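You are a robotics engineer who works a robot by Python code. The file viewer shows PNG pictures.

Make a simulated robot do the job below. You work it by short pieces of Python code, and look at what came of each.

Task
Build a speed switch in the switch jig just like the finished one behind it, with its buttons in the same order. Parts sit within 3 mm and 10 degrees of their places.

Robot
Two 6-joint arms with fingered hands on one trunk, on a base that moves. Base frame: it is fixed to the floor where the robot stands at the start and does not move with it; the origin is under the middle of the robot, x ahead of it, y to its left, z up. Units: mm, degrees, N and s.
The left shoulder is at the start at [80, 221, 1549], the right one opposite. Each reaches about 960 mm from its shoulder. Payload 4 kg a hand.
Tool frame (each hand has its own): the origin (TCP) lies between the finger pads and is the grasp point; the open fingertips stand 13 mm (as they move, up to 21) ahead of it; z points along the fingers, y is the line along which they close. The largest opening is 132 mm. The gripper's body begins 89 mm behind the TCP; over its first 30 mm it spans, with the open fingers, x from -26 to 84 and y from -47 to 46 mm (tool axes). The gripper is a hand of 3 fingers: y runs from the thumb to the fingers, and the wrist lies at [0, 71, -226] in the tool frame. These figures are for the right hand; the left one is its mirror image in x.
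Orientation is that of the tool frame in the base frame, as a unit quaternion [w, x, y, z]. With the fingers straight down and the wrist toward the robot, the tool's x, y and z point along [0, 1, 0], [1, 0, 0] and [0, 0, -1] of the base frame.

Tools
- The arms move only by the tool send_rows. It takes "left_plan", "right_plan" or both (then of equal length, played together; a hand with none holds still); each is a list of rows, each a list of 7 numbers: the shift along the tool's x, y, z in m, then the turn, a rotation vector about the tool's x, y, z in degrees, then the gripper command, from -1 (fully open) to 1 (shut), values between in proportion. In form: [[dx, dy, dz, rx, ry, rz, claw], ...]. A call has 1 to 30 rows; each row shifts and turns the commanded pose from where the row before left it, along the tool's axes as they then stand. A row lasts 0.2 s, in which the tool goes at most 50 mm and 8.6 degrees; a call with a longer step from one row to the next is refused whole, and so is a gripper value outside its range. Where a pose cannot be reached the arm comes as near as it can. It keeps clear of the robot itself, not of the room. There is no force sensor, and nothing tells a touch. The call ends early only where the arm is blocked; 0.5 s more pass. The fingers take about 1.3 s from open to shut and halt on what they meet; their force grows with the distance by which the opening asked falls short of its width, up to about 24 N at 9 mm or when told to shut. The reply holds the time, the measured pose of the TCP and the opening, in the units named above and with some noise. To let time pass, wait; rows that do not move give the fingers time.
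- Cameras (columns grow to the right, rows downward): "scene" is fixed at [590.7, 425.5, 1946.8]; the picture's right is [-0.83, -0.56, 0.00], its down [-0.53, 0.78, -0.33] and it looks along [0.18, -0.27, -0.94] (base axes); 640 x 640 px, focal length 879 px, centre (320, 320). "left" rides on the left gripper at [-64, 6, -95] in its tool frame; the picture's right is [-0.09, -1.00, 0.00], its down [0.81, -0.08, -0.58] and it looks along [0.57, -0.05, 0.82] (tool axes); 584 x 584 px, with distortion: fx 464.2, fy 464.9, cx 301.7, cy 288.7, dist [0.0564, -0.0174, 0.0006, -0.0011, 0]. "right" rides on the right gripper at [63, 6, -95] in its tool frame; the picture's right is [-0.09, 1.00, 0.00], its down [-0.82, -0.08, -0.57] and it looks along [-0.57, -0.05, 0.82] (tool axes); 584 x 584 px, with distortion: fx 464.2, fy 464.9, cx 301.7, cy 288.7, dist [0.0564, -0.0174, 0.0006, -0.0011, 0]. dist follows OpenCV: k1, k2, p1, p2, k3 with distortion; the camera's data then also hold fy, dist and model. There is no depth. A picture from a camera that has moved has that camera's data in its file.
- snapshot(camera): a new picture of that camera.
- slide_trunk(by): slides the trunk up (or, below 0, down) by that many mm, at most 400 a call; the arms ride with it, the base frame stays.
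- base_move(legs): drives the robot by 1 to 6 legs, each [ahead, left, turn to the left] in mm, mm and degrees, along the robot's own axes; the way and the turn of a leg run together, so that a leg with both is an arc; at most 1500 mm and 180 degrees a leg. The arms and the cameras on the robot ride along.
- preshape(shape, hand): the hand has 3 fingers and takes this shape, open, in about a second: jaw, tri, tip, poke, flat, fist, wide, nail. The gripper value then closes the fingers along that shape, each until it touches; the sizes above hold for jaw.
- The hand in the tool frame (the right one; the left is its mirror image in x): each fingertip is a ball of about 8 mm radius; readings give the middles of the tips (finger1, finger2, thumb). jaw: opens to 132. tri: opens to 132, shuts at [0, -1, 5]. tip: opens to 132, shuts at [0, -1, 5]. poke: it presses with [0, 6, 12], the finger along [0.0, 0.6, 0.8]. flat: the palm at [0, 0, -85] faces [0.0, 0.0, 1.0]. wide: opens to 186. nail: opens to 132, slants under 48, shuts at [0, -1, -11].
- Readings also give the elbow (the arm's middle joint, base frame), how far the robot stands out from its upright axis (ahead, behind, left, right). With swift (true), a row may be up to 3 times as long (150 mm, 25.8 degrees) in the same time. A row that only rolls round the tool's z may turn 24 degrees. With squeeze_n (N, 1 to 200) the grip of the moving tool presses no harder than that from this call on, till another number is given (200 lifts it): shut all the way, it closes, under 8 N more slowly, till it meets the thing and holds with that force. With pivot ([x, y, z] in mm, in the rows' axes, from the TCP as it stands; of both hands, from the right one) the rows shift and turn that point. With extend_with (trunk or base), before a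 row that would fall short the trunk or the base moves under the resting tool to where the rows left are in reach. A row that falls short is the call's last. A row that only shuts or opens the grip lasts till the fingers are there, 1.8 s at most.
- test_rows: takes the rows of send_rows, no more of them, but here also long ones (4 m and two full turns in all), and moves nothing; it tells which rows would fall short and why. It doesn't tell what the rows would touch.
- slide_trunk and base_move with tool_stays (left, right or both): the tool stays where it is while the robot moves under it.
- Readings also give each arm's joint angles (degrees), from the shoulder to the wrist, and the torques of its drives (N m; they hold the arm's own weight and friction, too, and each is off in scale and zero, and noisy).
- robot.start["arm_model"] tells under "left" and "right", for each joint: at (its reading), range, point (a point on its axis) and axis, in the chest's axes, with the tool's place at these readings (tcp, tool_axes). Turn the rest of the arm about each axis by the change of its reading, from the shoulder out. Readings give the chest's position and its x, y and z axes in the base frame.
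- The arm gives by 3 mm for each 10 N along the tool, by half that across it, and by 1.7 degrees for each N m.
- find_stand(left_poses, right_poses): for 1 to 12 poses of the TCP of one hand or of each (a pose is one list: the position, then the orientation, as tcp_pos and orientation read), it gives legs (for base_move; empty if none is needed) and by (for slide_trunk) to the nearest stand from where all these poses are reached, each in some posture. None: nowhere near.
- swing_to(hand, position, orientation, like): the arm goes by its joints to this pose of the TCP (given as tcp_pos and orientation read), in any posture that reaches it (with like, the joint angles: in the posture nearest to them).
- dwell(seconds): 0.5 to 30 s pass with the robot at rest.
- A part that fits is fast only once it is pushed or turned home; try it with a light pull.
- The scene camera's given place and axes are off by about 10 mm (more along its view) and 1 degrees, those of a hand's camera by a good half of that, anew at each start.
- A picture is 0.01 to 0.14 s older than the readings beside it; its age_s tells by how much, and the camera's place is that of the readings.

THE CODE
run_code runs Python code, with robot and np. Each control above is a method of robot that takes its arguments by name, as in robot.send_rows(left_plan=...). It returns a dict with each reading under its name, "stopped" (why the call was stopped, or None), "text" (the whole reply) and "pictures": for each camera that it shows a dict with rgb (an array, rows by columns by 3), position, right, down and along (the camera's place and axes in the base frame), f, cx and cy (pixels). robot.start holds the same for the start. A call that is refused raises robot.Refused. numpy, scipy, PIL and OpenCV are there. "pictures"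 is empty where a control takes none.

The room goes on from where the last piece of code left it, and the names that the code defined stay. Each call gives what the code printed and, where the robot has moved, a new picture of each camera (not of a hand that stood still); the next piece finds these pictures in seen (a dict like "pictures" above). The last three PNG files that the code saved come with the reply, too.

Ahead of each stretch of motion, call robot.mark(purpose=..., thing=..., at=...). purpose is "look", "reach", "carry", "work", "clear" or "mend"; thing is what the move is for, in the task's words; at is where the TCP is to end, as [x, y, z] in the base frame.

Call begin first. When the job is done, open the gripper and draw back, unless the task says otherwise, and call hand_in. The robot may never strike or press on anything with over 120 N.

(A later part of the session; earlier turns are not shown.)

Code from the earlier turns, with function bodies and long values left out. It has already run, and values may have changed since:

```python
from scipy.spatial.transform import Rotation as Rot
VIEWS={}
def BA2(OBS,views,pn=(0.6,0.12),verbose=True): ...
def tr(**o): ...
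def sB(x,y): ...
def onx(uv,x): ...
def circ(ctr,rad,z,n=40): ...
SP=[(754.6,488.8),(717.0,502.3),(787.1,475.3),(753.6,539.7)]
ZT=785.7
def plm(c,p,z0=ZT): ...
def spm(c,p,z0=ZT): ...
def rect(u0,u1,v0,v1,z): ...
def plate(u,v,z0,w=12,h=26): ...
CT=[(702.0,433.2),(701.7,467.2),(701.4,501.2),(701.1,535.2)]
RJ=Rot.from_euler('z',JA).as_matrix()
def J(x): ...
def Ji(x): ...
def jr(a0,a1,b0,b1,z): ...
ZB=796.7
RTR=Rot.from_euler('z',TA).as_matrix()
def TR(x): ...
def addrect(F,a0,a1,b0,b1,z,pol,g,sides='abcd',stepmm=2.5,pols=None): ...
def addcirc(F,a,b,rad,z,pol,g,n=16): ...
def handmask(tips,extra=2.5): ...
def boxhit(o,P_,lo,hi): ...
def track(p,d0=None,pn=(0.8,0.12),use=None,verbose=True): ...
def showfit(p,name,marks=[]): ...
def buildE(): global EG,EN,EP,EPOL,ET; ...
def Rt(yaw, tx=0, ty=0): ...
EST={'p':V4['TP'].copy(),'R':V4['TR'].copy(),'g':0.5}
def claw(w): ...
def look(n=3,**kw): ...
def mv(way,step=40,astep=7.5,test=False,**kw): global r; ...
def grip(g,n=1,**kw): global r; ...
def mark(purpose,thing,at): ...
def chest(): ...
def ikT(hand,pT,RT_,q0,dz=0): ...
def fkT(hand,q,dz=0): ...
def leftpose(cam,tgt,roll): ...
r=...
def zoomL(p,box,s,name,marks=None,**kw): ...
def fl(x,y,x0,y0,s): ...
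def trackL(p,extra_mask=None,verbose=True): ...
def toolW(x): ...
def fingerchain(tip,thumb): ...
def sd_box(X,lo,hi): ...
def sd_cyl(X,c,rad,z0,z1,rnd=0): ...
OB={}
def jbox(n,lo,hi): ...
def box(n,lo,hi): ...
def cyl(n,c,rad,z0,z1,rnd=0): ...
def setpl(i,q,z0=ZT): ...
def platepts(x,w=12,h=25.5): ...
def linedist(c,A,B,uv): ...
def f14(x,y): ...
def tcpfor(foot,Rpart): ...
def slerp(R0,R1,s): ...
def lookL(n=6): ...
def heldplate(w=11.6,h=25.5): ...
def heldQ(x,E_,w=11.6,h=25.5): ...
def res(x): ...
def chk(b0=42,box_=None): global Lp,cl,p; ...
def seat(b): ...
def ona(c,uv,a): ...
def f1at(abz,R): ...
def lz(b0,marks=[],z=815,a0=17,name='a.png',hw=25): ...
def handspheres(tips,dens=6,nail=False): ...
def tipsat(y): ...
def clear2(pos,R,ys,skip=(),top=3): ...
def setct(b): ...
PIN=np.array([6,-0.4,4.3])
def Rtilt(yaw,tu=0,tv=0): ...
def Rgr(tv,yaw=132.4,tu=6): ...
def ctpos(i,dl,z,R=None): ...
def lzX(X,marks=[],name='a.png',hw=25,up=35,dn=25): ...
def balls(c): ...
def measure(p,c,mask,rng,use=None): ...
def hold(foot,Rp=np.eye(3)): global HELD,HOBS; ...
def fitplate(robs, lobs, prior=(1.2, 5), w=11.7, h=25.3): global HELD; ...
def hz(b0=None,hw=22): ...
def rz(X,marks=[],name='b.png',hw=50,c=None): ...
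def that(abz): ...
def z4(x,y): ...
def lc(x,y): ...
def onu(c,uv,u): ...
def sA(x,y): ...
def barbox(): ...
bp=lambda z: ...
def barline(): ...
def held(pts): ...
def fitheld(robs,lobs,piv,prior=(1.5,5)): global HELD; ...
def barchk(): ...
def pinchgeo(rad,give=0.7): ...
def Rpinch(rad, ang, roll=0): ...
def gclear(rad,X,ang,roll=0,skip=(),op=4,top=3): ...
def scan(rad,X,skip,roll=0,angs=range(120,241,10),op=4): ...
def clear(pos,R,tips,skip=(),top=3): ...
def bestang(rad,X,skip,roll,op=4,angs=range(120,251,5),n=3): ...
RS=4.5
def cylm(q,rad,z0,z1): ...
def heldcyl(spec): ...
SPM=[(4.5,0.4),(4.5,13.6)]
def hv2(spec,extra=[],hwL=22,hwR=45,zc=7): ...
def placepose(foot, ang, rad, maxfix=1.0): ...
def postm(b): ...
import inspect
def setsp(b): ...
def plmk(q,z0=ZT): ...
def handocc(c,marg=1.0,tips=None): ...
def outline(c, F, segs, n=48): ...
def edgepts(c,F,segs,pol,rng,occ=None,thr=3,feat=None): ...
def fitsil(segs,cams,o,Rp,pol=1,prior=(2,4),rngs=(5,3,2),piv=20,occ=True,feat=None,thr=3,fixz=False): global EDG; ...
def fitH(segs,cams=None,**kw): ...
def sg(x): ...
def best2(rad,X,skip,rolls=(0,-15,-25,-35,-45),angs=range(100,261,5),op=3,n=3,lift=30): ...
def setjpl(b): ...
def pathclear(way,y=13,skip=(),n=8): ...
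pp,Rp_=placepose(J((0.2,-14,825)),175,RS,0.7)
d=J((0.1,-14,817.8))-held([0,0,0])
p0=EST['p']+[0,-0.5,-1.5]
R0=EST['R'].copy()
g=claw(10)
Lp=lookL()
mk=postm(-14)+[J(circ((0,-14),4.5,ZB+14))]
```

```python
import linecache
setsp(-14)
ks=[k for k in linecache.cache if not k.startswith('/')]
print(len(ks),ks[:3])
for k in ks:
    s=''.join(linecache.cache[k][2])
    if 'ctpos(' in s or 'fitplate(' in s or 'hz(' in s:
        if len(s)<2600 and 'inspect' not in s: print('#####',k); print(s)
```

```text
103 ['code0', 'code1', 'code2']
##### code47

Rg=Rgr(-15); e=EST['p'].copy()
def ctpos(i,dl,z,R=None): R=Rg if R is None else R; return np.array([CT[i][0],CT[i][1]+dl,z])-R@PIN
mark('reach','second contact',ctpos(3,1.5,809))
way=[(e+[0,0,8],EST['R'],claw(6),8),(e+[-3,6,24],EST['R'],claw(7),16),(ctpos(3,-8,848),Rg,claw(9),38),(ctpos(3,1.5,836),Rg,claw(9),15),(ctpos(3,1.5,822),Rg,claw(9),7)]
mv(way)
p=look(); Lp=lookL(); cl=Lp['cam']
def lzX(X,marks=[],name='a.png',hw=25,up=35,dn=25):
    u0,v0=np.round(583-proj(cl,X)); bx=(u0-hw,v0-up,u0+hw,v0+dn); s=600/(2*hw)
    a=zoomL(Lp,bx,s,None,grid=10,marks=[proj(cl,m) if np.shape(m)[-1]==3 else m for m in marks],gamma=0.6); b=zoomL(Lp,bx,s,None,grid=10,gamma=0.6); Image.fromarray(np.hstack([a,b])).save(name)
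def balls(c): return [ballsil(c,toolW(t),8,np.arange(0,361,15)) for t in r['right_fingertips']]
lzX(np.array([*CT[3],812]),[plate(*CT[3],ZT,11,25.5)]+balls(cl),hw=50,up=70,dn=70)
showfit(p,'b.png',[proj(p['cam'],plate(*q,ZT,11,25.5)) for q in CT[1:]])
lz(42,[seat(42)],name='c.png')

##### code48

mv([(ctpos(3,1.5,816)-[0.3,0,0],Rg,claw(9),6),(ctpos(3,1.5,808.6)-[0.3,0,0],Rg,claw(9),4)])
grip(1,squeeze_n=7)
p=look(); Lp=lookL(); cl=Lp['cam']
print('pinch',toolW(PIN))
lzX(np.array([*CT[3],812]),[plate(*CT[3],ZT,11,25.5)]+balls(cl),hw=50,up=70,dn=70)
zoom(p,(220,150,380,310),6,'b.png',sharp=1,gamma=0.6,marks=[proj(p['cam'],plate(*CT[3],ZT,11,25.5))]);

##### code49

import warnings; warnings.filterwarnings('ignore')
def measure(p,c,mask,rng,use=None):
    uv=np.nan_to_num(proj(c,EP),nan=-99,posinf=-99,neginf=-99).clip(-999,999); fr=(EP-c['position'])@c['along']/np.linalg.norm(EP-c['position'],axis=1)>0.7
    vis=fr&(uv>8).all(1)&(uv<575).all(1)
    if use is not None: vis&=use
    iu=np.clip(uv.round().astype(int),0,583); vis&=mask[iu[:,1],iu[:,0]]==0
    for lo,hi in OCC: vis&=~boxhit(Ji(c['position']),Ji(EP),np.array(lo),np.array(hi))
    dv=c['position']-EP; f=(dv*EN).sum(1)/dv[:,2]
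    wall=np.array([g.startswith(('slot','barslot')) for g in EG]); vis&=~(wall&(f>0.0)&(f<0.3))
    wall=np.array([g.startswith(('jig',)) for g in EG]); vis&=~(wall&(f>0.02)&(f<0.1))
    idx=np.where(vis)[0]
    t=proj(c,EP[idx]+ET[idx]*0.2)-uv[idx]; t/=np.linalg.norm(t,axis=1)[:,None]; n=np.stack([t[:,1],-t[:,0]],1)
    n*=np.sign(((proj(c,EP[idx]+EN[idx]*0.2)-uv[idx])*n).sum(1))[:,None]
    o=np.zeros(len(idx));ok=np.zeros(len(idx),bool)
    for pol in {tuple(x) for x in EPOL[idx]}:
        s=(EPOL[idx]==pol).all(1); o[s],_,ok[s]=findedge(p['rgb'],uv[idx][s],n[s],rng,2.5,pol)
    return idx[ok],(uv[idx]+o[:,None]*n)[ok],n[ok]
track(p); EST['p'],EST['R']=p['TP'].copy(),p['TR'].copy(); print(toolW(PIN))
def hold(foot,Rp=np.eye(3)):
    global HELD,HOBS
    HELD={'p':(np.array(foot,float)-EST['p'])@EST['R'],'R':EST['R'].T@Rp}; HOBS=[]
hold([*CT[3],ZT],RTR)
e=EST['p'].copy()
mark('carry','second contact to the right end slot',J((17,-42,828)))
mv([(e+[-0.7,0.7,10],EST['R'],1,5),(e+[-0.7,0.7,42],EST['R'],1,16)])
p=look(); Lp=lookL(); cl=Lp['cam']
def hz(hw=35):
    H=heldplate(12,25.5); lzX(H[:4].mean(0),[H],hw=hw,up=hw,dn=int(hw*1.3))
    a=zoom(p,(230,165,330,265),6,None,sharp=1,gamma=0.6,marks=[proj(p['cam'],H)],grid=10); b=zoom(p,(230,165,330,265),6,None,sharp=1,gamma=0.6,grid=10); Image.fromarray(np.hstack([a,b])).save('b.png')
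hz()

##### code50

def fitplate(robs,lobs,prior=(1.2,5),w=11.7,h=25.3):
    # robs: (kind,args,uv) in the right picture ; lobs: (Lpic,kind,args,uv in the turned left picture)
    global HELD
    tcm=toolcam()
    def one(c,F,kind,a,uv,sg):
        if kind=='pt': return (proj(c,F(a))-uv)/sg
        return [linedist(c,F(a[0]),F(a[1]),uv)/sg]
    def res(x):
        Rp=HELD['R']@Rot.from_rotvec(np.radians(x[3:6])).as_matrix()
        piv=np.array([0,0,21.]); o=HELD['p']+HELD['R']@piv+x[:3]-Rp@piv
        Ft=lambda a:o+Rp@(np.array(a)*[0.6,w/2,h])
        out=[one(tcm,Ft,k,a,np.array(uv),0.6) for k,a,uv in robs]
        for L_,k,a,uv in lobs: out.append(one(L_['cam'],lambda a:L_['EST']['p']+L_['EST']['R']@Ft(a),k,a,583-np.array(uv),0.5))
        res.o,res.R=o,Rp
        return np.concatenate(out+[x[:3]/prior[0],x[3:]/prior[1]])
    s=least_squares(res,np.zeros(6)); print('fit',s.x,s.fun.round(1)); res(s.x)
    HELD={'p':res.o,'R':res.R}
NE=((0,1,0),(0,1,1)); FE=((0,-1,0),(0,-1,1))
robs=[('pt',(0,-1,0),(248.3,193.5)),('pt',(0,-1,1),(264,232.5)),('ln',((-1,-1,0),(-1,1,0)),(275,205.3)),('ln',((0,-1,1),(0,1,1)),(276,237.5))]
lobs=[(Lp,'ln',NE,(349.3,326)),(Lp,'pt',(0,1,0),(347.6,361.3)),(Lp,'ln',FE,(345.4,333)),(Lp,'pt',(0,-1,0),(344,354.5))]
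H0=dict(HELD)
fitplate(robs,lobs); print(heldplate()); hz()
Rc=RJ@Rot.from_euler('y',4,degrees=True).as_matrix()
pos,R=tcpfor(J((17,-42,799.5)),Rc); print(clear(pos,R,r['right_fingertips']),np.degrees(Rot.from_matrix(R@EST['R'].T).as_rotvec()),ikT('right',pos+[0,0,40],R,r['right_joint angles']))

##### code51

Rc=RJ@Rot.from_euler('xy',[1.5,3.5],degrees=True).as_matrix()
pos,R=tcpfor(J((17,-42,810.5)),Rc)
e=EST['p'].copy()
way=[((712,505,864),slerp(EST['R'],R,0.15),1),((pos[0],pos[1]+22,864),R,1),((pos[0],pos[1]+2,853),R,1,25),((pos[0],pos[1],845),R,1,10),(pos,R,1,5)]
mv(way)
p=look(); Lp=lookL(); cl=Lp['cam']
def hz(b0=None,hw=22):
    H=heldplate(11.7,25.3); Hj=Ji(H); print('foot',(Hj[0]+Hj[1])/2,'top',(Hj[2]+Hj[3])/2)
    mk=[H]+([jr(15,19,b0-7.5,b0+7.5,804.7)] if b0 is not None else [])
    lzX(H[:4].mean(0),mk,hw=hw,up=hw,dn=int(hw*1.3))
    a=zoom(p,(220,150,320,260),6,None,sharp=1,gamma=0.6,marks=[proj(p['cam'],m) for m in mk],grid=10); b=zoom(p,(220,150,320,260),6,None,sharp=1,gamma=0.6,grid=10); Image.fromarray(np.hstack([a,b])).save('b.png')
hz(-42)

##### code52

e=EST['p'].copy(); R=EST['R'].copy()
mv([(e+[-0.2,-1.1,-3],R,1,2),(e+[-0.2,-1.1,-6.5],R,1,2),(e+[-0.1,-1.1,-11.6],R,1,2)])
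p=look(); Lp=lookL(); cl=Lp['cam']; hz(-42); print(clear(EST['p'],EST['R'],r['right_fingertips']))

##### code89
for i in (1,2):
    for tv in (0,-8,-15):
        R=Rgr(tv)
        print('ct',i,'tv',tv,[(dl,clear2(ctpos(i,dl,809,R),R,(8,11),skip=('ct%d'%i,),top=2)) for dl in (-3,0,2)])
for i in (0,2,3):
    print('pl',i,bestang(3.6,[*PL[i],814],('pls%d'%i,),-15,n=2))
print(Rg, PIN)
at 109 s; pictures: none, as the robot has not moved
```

```python
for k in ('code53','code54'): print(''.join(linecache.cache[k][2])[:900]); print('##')
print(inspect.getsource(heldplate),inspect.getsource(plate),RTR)
def ctplace(i,dl,R,b0,z=809,foot=799.3,lean=3.5,db=0):
    pos=ctpos(i,dl,z,R); hp=(np.array([*CT[i],ZT])-pos)@R; hR=R.T@RTR
    Rc=RJ@Rot.from_euler('y',lean,degrees=True).as_matrix(); Rn=Rc@hR.T; pn=J((17,b0+db,foot))-Rn@hp
    return pn,Rn
for i,skip in ((1,()),(2,('ct1',)),(2,()),(1,('ct2',))):
  print('contact',i,'gone',skip)
  for yaw in (132.4,140):
    for tv in (0,-8,-15,-22):
        for dl in (-3,-1.5,0,1.5):
            R=Rgr(tv,yaw); a=min(clear2(ctpos(i,dl,809+dz,R),R,(8,11),skip=('ct%d'%i,)+skip,top=1)[0] for dz in (0,5,10))
            if a[0]<-1.2: continue
            print('  yaw',yaw,'tv',tv,'dl',dl,a,[clear2(*ctplace(i,dl,R,b0),(8,10),top=2) for b0 in (14,-14)])
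```

```text
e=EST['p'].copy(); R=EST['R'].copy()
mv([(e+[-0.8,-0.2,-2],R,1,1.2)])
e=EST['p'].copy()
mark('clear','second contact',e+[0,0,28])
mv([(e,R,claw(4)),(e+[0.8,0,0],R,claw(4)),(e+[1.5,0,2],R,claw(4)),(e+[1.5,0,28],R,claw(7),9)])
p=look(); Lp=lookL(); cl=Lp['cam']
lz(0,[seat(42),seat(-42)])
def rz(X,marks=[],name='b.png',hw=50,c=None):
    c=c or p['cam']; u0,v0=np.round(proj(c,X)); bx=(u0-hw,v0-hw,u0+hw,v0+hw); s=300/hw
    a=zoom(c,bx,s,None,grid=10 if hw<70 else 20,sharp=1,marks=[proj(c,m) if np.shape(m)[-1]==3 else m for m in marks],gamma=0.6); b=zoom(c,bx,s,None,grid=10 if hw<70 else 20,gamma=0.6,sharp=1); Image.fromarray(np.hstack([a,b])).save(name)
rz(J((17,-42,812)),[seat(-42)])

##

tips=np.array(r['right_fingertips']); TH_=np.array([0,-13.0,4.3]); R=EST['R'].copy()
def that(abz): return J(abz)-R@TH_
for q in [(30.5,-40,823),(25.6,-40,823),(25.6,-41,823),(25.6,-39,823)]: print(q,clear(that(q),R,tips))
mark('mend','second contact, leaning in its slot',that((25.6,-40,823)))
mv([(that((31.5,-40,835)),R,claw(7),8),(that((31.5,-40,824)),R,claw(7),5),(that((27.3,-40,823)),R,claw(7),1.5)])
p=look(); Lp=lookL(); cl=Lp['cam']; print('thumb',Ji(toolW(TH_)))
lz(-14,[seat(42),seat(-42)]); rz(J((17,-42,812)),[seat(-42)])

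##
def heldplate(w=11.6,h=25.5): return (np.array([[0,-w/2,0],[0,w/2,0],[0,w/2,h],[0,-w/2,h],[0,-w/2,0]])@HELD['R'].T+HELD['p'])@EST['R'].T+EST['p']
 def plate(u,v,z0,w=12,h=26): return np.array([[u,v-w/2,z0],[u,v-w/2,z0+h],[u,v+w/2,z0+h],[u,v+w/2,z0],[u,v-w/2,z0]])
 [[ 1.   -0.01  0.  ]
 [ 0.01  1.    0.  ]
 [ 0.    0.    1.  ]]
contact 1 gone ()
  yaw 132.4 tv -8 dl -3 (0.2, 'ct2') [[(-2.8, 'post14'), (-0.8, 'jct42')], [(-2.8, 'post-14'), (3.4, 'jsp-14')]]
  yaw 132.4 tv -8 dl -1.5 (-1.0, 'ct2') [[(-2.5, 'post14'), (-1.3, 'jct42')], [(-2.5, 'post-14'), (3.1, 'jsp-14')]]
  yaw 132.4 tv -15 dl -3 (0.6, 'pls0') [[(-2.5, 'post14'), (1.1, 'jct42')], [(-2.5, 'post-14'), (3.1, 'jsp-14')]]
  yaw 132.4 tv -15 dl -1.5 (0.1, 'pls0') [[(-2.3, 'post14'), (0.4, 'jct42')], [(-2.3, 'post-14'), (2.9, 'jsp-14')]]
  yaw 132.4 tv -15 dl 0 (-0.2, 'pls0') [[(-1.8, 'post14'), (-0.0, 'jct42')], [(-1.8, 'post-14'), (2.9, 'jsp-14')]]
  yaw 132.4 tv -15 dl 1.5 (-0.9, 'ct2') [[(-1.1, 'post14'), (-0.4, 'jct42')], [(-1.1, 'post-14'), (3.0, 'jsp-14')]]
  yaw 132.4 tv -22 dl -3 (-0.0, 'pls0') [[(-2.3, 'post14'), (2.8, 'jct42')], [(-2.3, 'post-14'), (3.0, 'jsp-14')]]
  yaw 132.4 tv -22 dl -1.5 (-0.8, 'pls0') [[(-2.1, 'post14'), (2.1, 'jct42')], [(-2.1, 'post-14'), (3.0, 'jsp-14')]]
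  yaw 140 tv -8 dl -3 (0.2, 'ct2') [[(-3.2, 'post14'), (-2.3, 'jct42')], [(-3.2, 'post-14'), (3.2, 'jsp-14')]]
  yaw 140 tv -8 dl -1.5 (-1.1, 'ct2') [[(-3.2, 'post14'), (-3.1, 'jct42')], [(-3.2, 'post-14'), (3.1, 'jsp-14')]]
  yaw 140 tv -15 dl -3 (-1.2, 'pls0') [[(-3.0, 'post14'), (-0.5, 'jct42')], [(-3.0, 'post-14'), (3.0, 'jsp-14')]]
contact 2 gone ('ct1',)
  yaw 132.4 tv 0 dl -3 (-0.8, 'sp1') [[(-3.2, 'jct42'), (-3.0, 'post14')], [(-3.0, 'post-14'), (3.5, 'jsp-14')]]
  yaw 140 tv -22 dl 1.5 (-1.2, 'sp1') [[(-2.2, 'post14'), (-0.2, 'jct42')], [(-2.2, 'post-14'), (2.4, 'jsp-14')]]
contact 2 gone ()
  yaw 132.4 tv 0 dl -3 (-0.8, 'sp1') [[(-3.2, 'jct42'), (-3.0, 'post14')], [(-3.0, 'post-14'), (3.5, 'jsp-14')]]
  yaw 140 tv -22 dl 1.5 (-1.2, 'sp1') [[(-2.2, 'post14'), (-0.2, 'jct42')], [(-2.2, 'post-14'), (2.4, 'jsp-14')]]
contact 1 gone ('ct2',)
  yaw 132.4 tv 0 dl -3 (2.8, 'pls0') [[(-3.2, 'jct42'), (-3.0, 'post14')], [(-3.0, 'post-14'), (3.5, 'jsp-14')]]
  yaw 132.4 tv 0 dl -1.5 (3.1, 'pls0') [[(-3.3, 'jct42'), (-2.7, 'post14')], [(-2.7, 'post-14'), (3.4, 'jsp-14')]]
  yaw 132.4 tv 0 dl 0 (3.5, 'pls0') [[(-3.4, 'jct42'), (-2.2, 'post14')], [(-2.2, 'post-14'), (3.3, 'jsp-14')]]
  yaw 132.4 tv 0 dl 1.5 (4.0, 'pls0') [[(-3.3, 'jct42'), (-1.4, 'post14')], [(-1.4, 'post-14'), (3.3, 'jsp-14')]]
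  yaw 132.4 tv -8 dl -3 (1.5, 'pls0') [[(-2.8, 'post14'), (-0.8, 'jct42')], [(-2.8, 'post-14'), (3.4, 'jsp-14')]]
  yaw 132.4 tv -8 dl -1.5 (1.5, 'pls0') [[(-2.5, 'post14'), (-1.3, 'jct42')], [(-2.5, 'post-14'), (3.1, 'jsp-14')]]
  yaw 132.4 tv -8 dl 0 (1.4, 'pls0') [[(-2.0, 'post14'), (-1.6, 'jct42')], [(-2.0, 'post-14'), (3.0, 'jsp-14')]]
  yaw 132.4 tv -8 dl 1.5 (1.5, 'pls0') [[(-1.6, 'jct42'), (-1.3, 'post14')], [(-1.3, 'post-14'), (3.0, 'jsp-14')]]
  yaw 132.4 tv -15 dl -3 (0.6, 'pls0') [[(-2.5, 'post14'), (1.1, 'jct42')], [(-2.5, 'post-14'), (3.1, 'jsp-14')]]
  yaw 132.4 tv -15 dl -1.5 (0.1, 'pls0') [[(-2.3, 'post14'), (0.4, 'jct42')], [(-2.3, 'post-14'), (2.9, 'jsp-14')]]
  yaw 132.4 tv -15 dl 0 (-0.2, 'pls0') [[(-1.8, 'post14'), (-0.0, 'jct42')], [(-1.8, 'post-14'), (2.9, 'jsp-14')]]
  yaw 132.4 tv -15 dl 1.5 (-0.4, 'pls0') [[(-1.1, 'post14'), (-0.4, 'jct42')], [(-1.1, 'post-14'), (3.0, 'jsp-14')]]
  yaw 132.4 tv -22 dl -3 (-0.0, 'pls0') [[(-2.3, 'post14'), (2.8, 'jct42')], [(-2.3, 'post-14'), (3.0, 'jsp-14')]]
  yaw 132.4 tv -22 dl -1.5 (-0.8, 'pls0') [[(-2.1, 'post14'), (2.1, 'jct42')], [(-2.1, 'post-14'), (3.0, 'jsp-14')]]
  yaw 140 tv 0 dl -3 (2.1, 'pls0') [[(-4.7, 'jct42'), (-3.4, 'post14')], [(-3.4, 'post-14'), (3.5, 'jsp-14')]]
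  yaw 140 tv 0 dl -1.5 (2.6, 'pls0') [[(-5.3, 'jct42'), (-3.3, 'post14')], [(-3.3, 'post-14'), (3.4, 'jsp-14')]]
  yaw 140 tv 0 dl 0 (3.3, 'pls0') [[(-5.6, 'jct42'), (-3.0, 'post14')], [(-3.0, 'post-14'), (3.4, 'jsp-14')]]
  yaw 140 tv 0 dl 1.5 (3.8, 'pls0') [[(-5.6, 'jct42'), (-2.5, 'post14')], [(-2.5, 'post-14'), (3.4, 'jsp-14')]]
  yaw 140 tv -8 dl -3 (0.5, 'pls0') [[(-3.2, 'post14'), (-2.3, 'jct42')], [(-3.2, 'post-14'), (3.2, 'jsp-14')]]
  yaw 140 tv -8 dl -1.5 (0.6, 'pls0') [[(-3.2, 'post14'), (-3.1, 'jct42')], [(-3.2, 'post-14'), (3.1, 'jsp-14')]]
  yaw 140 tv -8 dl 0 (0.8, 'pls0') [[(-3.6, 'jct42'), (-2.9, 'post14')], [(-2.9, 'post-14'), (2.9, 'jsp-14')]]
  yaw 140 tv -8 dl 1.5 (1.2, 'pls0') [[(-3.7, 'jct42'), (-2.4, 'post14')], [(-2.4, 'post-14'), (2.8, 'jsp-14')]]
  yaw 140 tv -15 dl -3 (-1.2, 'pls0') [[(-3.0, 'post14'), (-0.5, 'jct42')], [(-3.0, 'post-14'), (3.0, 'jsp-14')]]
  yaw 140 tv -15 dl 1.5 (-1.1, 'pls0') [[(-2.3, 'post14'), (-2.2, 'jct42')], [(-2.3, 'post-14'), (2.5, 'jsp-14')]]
at 109 s; pictures: none, as the robot has not moved
```

```python
print('B, all there'); best2(RS,[*SP[1],798],('sp1',),rolls=(30,15,0,-15,-25,-35,-45,-55),angs=list(range(70,135,5))+list(range(225,290,5)),op=2.5,n=6,lift=20)
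print('B, ct1 gone'); best2(RS,[*SP[1],798],('sp1','ct1'),rolls=(30,15,0,-15,-25,-35,-45,-55),angs=list(range(70,135,5))+list(range(225,290,5)),op=2.5,n=6,lift=20)
print(robot.start['arm_model']['right'])
```

```text
B, all there
    ang 120 roll -35 [(-0.4, 'ct1'), (-0.3, 'tslot2'), (1.0, 'tray')] -108 -27
    ang 125 roll -25 [(-1.1, 'tslot2'), (1.0, 'tray'), (1.1, 'plb2')] -112 -38
    ang 125 roll -35 [(-1.1, 'tslot2'), (1.0, 'tray'), (1.1, 'ct2')] -105 -32
    ang 125 roll -45 [(-1.1, 'tslot2'), (0.5, 'ct2'), (1.1, 'ct1')] -97 -25
    ang 125 roll -55 [(-1.1, 'tslot2'), (-0.2, 'ct2'), (0.3, 'ct1')] -88 -16
    ang 130 roll -25 [(-1.8, 'tslot2'), (0.2, 'ct2'), (1.0, 'tray')] -110 -43
B, ct1 gone
    ang 105 roll -45 [(1.3, 'tray'), (1.5, 'tslot1'), (2.4, 'tslot2')] -109 -5
    ang 110 roll -45 [(1.3, 'tray'), (1.5, 'tslot2'), (2.6, 'tslot1')] -106 -10
    ang 110 roll -35 [(1.0, 'tray'), (1.5, 'tslot2'), (3.2, 'pls2')] -113 -17
    ang 115 roll -35 [(0.6, 'tslot2'), (1.0, 'tray'), (3.3, 'ct2')] -110 -22
    ang 100 roll -45 [(0.6, 'tslot1'), (1.3, 'tray'), (3.4, 'tslot2')] -112 0
    ang 115 roll -45 [(0.6, 'tslot2'), (1.3, 'tray'), (3.0, 'ct2')] -103 -15
{'at': [-1.65, 51.16, 0.0, 24.77, 1.19, -115.81, 1.78], 'range': [[-107.0, 107.0], [-66.0, 124.0], [0.0, 0.0], [2.0, 147.0], [-164.0, 164.0], [-115.0, 115.0], [-172.0, 172.0]], 'point': [[74.7, -222.9, 103.7], [75.0, -222.8, 0.1], [162.8, -220.2, -70.2], [391.4, -213.4, -204.5], [488.5, -210.5, -267.6], [714.2, -203.9, -323.4], [669.5, -203.9, -377.2]], 'axis': [[0.0032, 0.0013, -1.0], [0.0289, -0.9996, -0.0012], [0.0, 0.0, 0.0], [0.0289, -0.9996, -0.0012], [0.9704, 0.0283, -0.24], [0.0239, -0.9995, -0.0214], [-0.639, 0.0012, -0.7692]], 'slides': [False, False, False, False, False, False, False], 'tcp': [644.6, -203.6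, -549.3], 'tool_axes': [[0.0, 1.0, 0.0015], [1.0, 0.0, 0.005], [0.005, 0.0015, -1.0]]}
at 109 s; pictures: none, as the robot has not moved
```

```python
out=[]
for yaw in (124,128,132.4):
    for tv in (-12,-15,-18,-21,-24):
        for dl in (0,1,2):
            R=Rgr(tv,yaw); a=clear2(ctpos(1,dl,809,R),R,(8,10.7),skip=('ct1',),top=2)
            b=clear2(*ctplace(1,dl,R,-14,foot=800.3,db=0.5),(8,10),top=1)
            q,e=ikT('right',ctpos(1,dl,835,R),R,r['right_joint angles'])
            out.append((min(a[0][0],b[0][0]),yaw,tv,dl,a,b,round(q[5]),round(e,1)))
for o in sorted(out,key=lambda t:-t[0])[:14]: print(o)
print(np.degrees(np.arctan2(*(Rgr(-15)@np.array([12,12.0,2.1]))[[1,0]])))
```

```text
(1.1, 124, -18, 2, [(1.5, 'pls0'), (1.8, 'ct2')], [(1.1, 'post-14')], -110, np.float64(0.0))
(1.1, 124, -21, 2, [(1.3, 'pls0'), (2.5, 'ct2')], [(1.1, 'post-14')], -108, np.float64(0.0))
(1.1, 124, -24, 2, [(1.1, 'pls0'), (3.3, 'ct2')], [(1.2, 'post-14')], -106, np.float64(0.0))
(0.9, 124, -15, 2, [(0.9, 'ct2'), (2.0, 'pls0')], [(1.0, 'post-14')], -111, np.float64(0.0))
(0.7, 124, -24, 1, [(1.5, 'pls0'), (3.6, 'tslot1')], [(0.7, 'post-14')], -106, np.float64(0.0))
(0.6, 124, -18, 1, [(1.8, 'pls0'), (2.3, 'ct2')], [(0.6, 'post-14')], -110, np.float64(0.0))
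(0.6, 124, -21, 1, [(1.6, 'pls0'), (3.1, 'ct2')], [(0.6, 'post-14')], -108, np.float64(0.0))
(0.5, 124, -15, 1, [(1.4, 'ct2'), (2.2, 'pls0')], [(0.5, 'post-14')], -111, np.float64(0.0))
(0.4, 124, -12, 1, [(0.5, 'ct2'), (2.7, 'pls0')], [(0.4, 'post-14')], -113, np.float64(0.0))
(0.3, 124, -21, 0, [(2.0, 'pls0'), (3.8, 'ct2')], [(0.3, 'post-14')], -108, np.float64(0.0))
(0.3, 124, -24, 0, [(2.0, 'pls0'), (3.6, 'tslot1')], [(0.3, 'post-14')], -106, np.float64(0.0))
(0.2, 124, -18, 0, [(2.2, 'pls0'), (2.9, 'ct2')], [(0.2, 'post-14')], -110, np.float64(0.0))
(0.2, 128, -18, 2, [(0.2, 'pls0'), (0.8, 'ct2')], [(0.5, 'post-14')], -107, np.float64(0.0))
(0.1, 124, -12, 2, [(0.1, 'ct2'), (2.5, 'pls0')], [(0.9, 'post-14')], -113, np.float64(0.0))
177.23293154041767
at 109 s; pictures: none, as the robot has not moved
```

```python
Rg=Rgr(-19,127); g=claw(7)
way=[(EST['p']+[-3,25,6],slerp(EST['R'],Rg,0.2),g),(ctpos(1,-22,856),Rg,g),(ctpos(1,1.5,836),Rg,g,22),(ctpos(1,1.5,824),Rg,g,7)]
print(pathclear(way,y=11.5))
mark('reach','contact',ctpos(1,1.5,809))
mv(way)
p=look(); Lp=lookL(); cl=Lp['cam']; print('pinch',toolW(PIN),CT[1])
mk=[plate(*CT[1],ZT,11.7,25.3),plate(*CT[2],ZT,11.7,25.3)]
lzX(np.array([*CT[1],812]),mk+balls(cl),hw=50,up=60,dn=50); rz([*CT[1],805],mk,hw=60)
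```

```text
[(19.8, 'jpls-42'), (17.3, 'pillarL'), (13.3, 'ct1'), (6.2, 'ct1')]
t 110.7 stop None uvz [707.2  472.39 831.7 ] yaw 113.0 zdir [ -5.54  18.62 -53.91] w 6.0 [[11.9, 11.2, 4.8], [-12.7, 12.7, 5.7], [-0.5, -12.9, 4.4]] q [-25.5, 13.5, 0.0, 95.4, -23.4, -106.2, -81.1] tq [3.37, 13.18, 1.87, 5.69, -0.46, 0.39, 0.38] chest [293.7, 175.7, 1349.5]
track n 167 mad 0.23 d [-0.55 -0.74  0.53  0.06  0.03 -0.  ] TCP [705.59 471.06 831.74] sd [0.22 0.23 0.39]
V53 vs aim [-1.09 -0.11  2.87] [ 0.12 -0.23  0.12]
L track 419 mad 0.30 [ 0.58 -0.66  0.78  0.23  0.17 -0.06]
pinch [700.64 468.59 826.84] (701.7, 467.2)
at 111 s; pictures: scene, right, a.png, b.png
```

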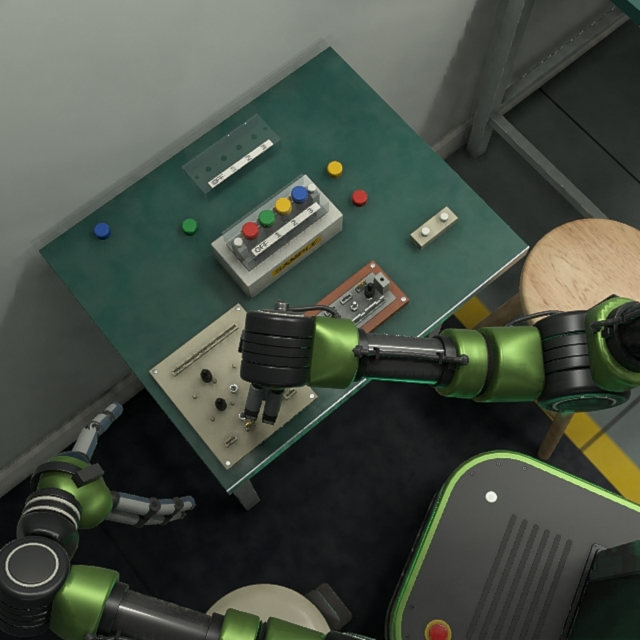

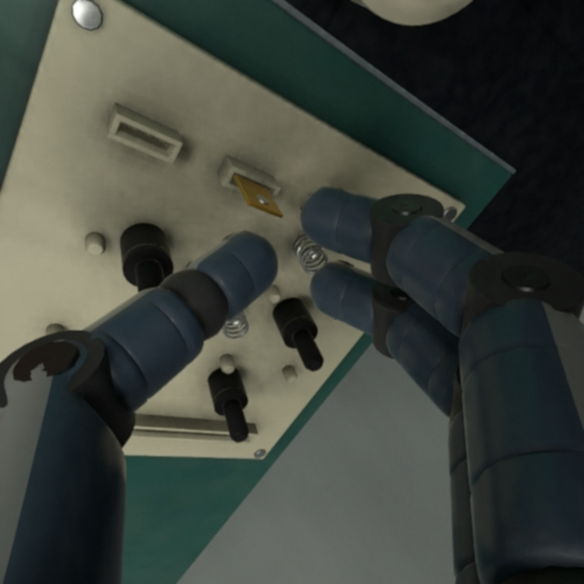

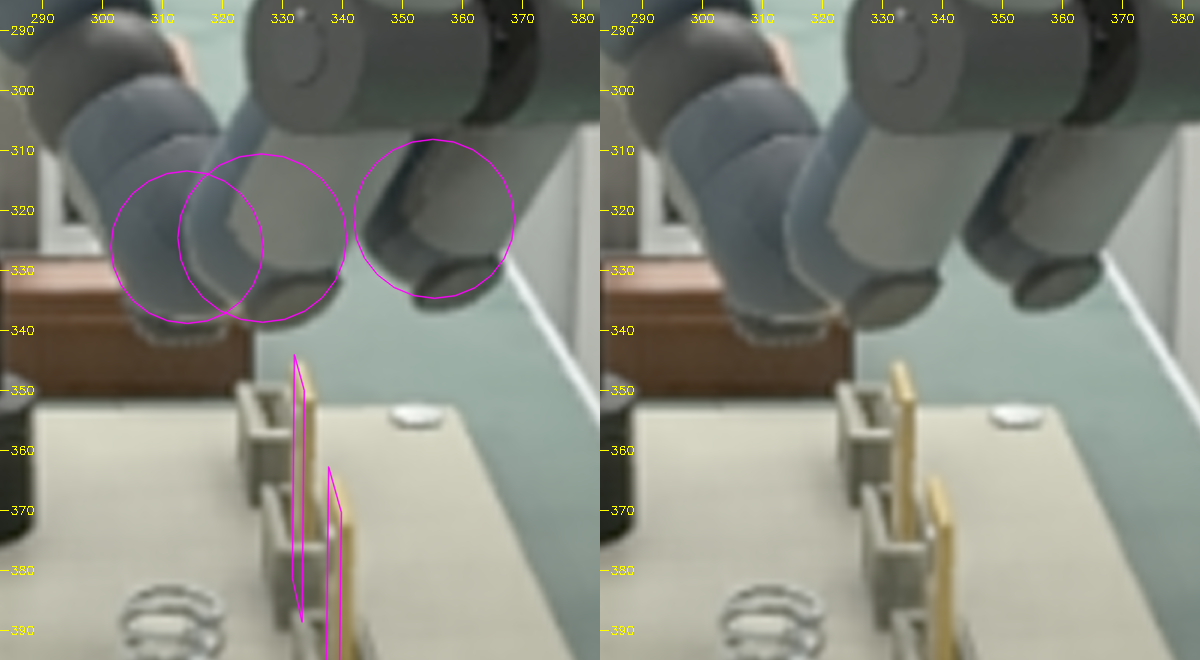

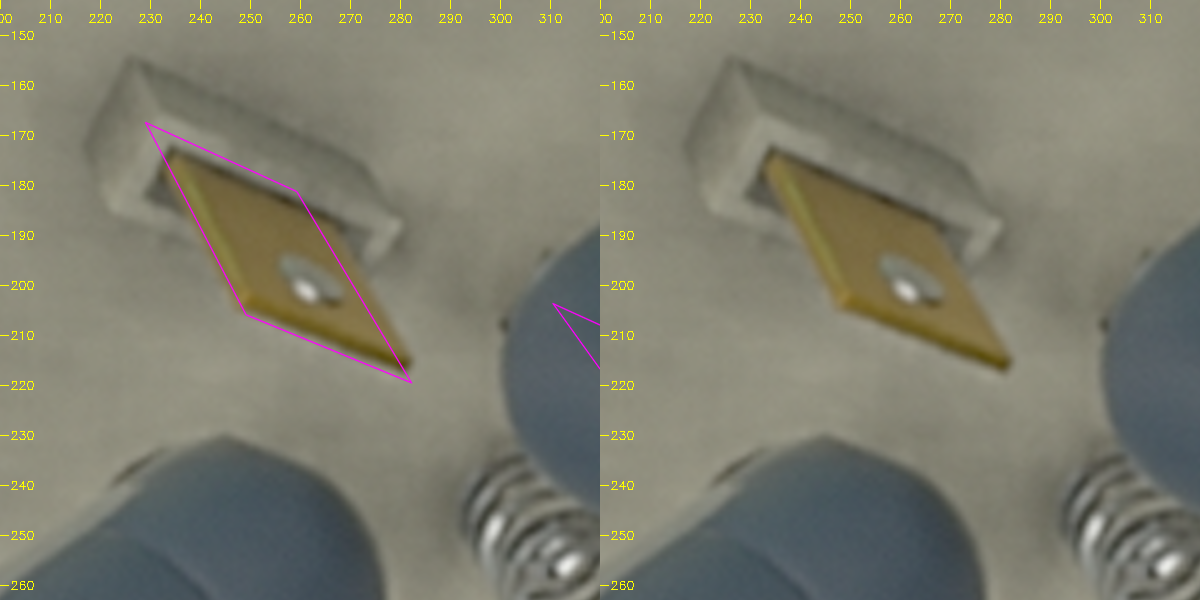

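```python
mv([(ctpos(1,1.5,818)-[0.3,0,0],Rg,g,9),(ctpos(1,1.5,809)-[0.3,0,0],Rg,g,4.5)])
p=look(); Lp=lookL(); cl=Lp['cam']; print('pinch',toolW(PIN),CT[1])
lzX(np.array([*CT[1],812]),mk+balls(cl),hw=50,up=60,dn=50); rz([*CT[1],805],mk,hw=60)
```

```text
t 111.8 stop None uvz [705.04 472.28 813.7 ] yaw 112.2 zdir [ -6.23  18.73 -53.79] w 6.0 [[11.9, 11.2, 4.8], [-12.7, 12.7, 5.7], [-0.5, -12.9, 4.4]] q [-25.3, 13.3, 0.0, 92.4, -22.6, -104.0, -79.6] tq [3.42, 13.38, 1.52, 5.55, -0.43, 0.26, 0.2] chest [293.8, 175.9, 1349.5]
track n 161 mad 0.16 d [ 0.8   0.04  0.51  0.06 -0.02  0.07] TCP [705.3  471.66 812.92] sd [0.16 0.2  0.37]
V54 vs aim [-1.07  0.48 -0.95] [ 0.03  0.54 -0.37]
L track 427 mad 0.20 [ 0.69 -0.94  1.12  0.27  0.14 -0.11]
pinch [700.26 469.21 808.1 ] (701.7, 467.2)
at 112 s; pictures: scene, right, a.png, b.png
```

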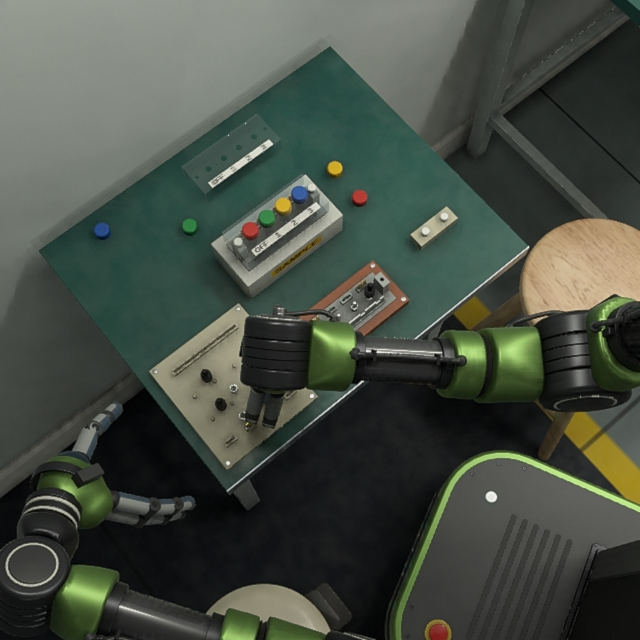

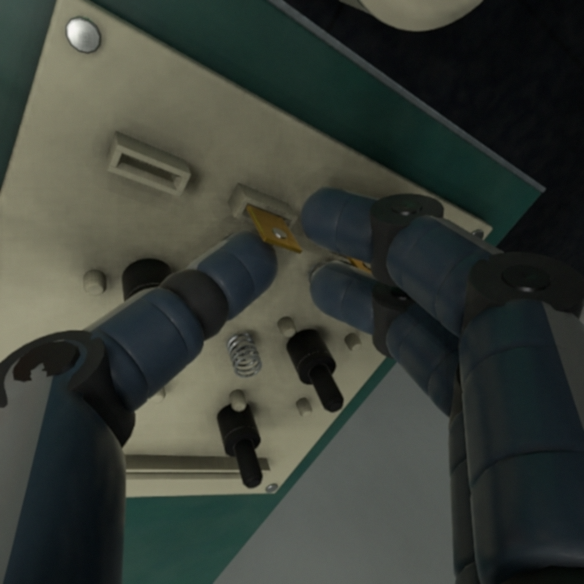

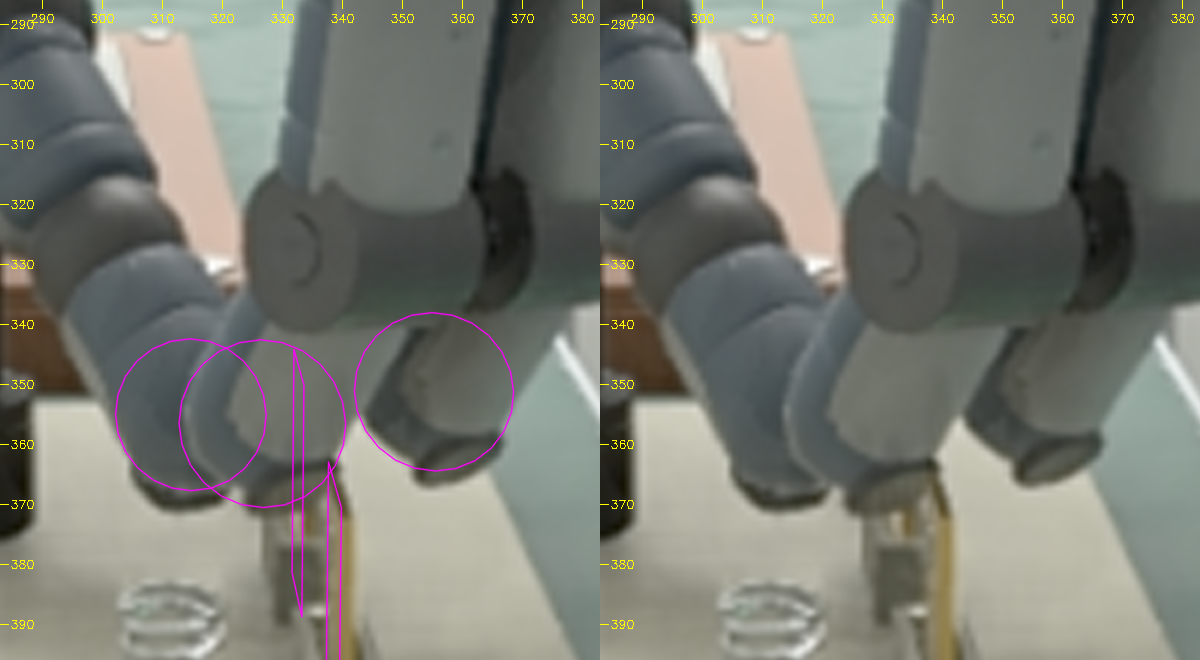

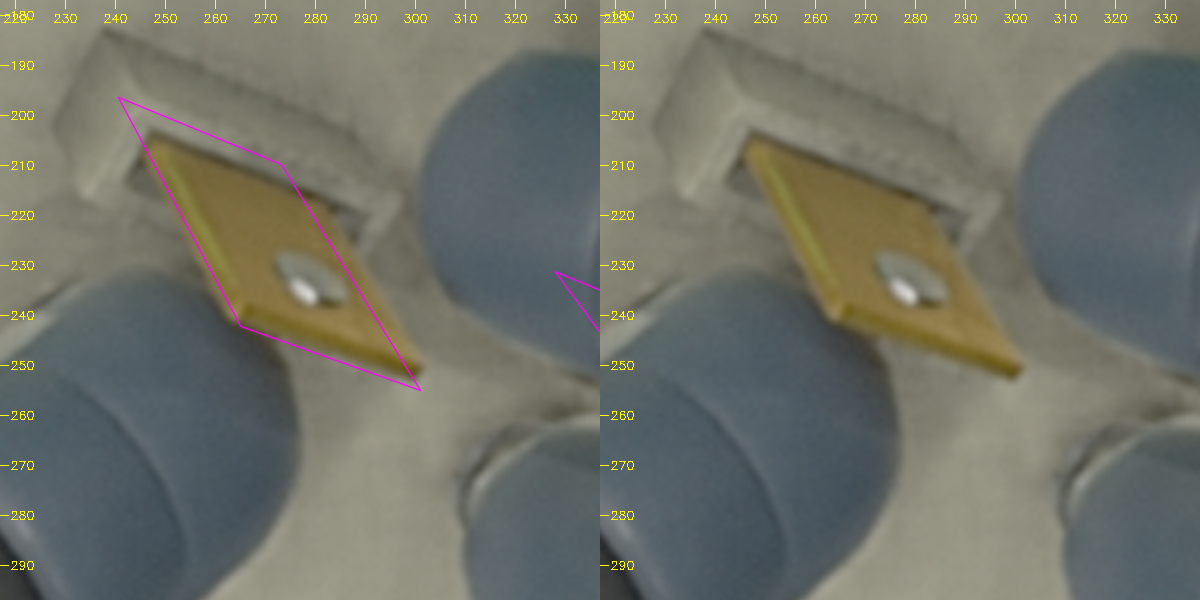

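```python
e=EST['p']+[0.7,-0.2,0.2]; R=EST['R'].copy()
mv([(e,R,1),(e,R,1)],squeeze_n=7)
p=look(); print('pinch',toolW(PIN))
hold([CT[1][0]-0.2,CT[1][1],ZT],RTR); OB.pop('ct1')
e=EST['p'].copy(); R=EST['R'].copy()
rz([*CT[1],805],[heldplate(11.7,25)],hw=60,name='c.png')
print(r['right_fingertips'])
```

```text
t 112.8 stop None uvz [707.15 471.85 813.9 ] yaw 112.2 zdir [ -6.23  18.73 -53.79] w 0.2 [[12.1, 4.1, 3.5], [-11.6, 4.1, 5.1], [0.7, -4.4, 3.5]] q [-25.2, 13.3, 0.0, 92.6, -22.7, -104.1, -79.8] tq [3.53, 13.16, 1.72, 6.27, -0.47, 0.29, 0.25] chest [293.8, 175.9, 1349.5]
track n 171 mad 0.24 d [ 0.26 -0.33  0.92  0.07 -0.02  0.  ] TCP [706.03 471.11 813.14] sd [0.17 0.2  0.38]
V55 vs aim [ 0.03 -0.35  0.01] [ 0.02 -0.1  -0.01]
pinch [701.   468.67 808.3 ]
[[12.1, 4.1, 3.5], [-11.6, 4.1, 5.1], [0.7, -4.4, 3.5]]
at 113 s; pictures: scene, right, c.png
```

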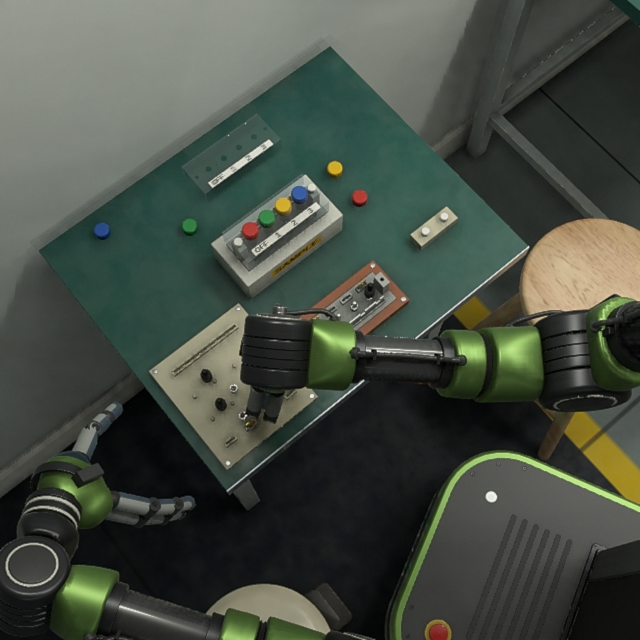

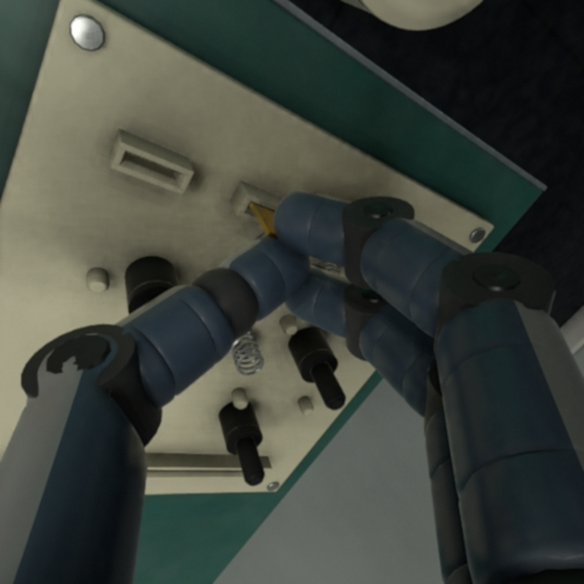

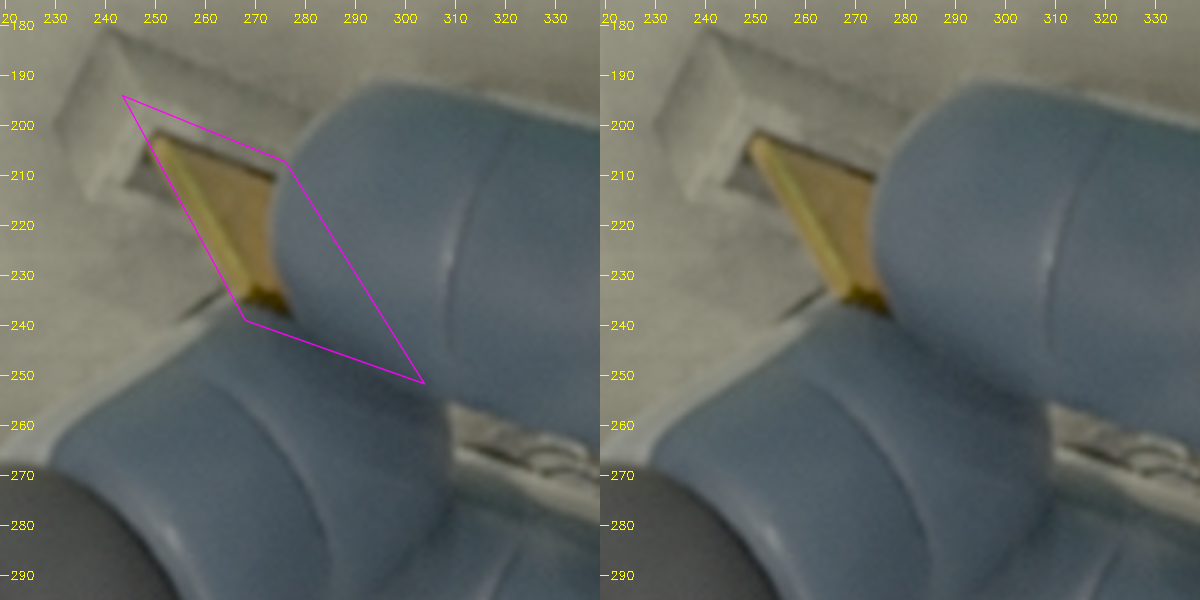

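```python
for k,v in VIEWS.items():
    t=np.array(v['tips'])
    if t[0,1]<8.5: print(k,v['tips'],np.linalg.norm(t[0]-t[2]).round(1),v.get('TP',None))
Lp=lookL(); cl=Lp['cam']
lzX(np.array([*CT[1],805]),[heldplate(11.7,25)]+balls(cl),hw=35,up=35,dn=35)
```

```text
Traceback (most recent call last):
  File "code109", line 2, in <module>
    t=np.array(v['tips'])
               ~^^^^^^^^
KeyError: 'tips'
at 113 s; pictures: none, as the robot has not moved
```

```python
for k,v in VIEWS.items():
    if 'tips' not in v: continue
    t=np.array(v['tips'])
    if t[0,1]<8.5: print(k,v['tips'],np.linalg.norm(t[0]-t[2]).round(1),v.get('TP',None))
Lp=lookL(); cl=Lp['cam']
lzX(np.array([*CT[1],805]),[heldplate(11.7,25)]+balls(cl),hw=35,up=35,dn=35)
```

```text
V6 [[ 12.6   4.2   5.6]
 [-11.6   3.8   5. ]
 [ -0.1  -6.5   2.8]] 16.8 [702.38 433.79 814.68]
V7 [[ 12.6   4.2   5.6]
 [-12.3   3.3   4.2]
 [  0.2  -5.1   3.2]] 15.7 [704.23 432.12 846.8 ]
V8 [[ 12.6   4.2   5.6]
 [-12.3   3.3   4.2]
 [  0.2  -5.1   3.2]] 15.7 [763.51 344.9  837.83]
V9 [[ 12.6   4.2   5.6]
 [-12.3   3.3   4.2]
 [  0.2  -5.1   3.2]] 15.7 [762.57 344.64 832.41]
V10 [[ 12.6   4.2   5.6]
 [-12.3   3.3   4.2]
 [  0.2  -5.1   3.2]] 15.7 [763.71 344.98 827.78]
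V16 [[ 12.6   4.5   5.8]
 [-12.3   4.2   4.4]
 [ -0.3  -4.6   2.6]] 16.1 [706.29 541.5  812.03]
V17 [[ 12.6   4.5   5.8]
 [-12.3   4.2   4.4]
 [ -0.3  -4.6   2.6]] 16.1 [706.   539.94 854.68]
V18 [[ 12.6   4.5   5.8]
 [-12.3   4.2   4.4]
 [ -0.3  -4.6   2.6]] 16.1 [764.82 269.83 836.65]
V19 [[ 12.6   4.5   5.8]
 [-12.3   4.2   4.4]
 [ -0.3  -4.6   2.6]] 16.1 [766.54 268.83 825.5 ]
V23 [[ 12.2   6.6   4.7]
 [-12.8   7.6   5.8]
 [  0.1  -7.3   2.6]] 18.5 [824.55 457.42 805.66]
V24 [[ 12.1   6.8   4.4]
 [-12.8   7.6   5.8]
 [  0.1  -7.3   2.6]] 18.6 [825.55 458.65 857.09]
V25 [[ 12.1   6.8   4.4]
 [-11.8   5.8   5.3]
 [ -0.5  -7.2   4.3]] 18.8 [724.3  273.92 828.82]
V26 [[ 12.1   6.8   4.4]
 [-11.8   5.8   5.3]
 [ -0.5  -7.2   4.3]] 18.8 [723.98 277.5  823.71]
V27 [[ 12.1   6.8   4.4]
 [-11.8   5.8   5.3]
 [ -0.5  -7.2   4.3]] 18.8 [723.77 276.57 823.17]
V28 [[ 12.1   6.8   4.4]
 [-11.8   5.8   5.3]
 [ -0.5  -7.2   4.3]] 18.8 [724.19 275.69 816.41]
V43 [[ 11.7   7.7   5.4]
 [-12.5   3.9   3.7]
 [  0.2  -8.3   4.3]] 19.7 [744.83 267.26 853.5 ]
V44 [[ 11.7   7.7   5.4]
 [-12.5   3.9   3.7]
 [ -0.1  -8.7   4.4]] 20.2 [743.42 266.78 842.64]
V55 [[ 12.1   4.1   3.5]
 [-11.6   4.1   5.1]
 [  0.7  -4.4   3.5]] 14.2 [706.03 471.11 813.14]
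L track 409 mad 0.25 [ 0.81 -0.92  1.1   0.27  0.15 -0.13]
at 113 s; pictures: a.png
```

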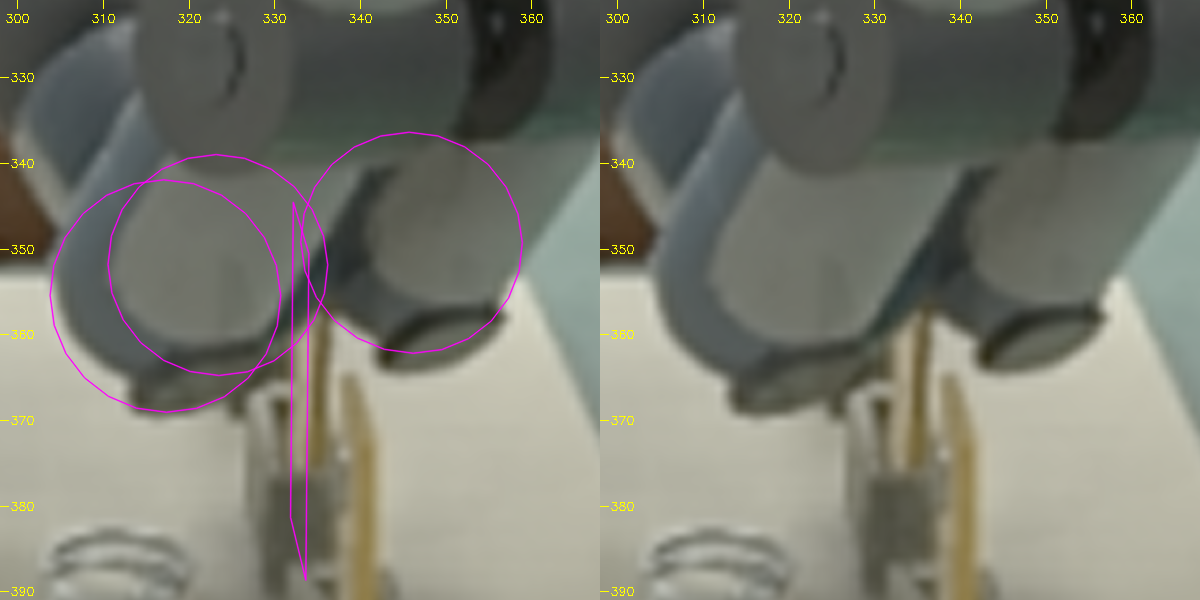

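```python
hold([CT[1][0]-0.2,CT[1][1],ZT],Rot.from_euler('y',-2.5,degrees=True).as_matrix()@RTR)
mark('carry','contact',J((17,-14,828)))
mv([(e+[-0.5,0.3,10],R,1,5),(e+[-0.7,0.5,42],R,1,16)])
p=look(); Lp=lookL(); cl=Lp['cam']; hz(hw=30)
```

```text
t 114.5 stop None uvz [707.62 469.18 855.8 ] yaw 112.1 zdir [ -6.11  18.79 -53.79] w 0.2 [[12.1, 4.1, 3.5], [-11.6, 4.1, 5.1], [0.7, -4.4, 3.5]] q [-25.1, 14.6, 0.0, 98.0, -23.5, -110.2, -82.6] tq [3.13, 13.65, 1.24, 6.0, -0.6, 0.17, 0.31] chest [293.8, 175.9, 1349.5]
track n 174 mad 0.24 d [-0.59 -0.02 -0.43  0.03 -0.02  0.04] TCP [705.95 469.57 854.38] sd [0.2  0.28 0.33]
V56 vs aim [ 0.62 -2.04 -0.76] [ 0.09  0.01 -0.12]
L track 463 mad 0.26 [ 0.76 -0.88  1.06  0.24  0.18 -0.1 ]
foot [-37.5  161.79 826.93] top [-38.6  161.76 852.21]
at 114 s; pictures: scene, right, a.png, b.png
```

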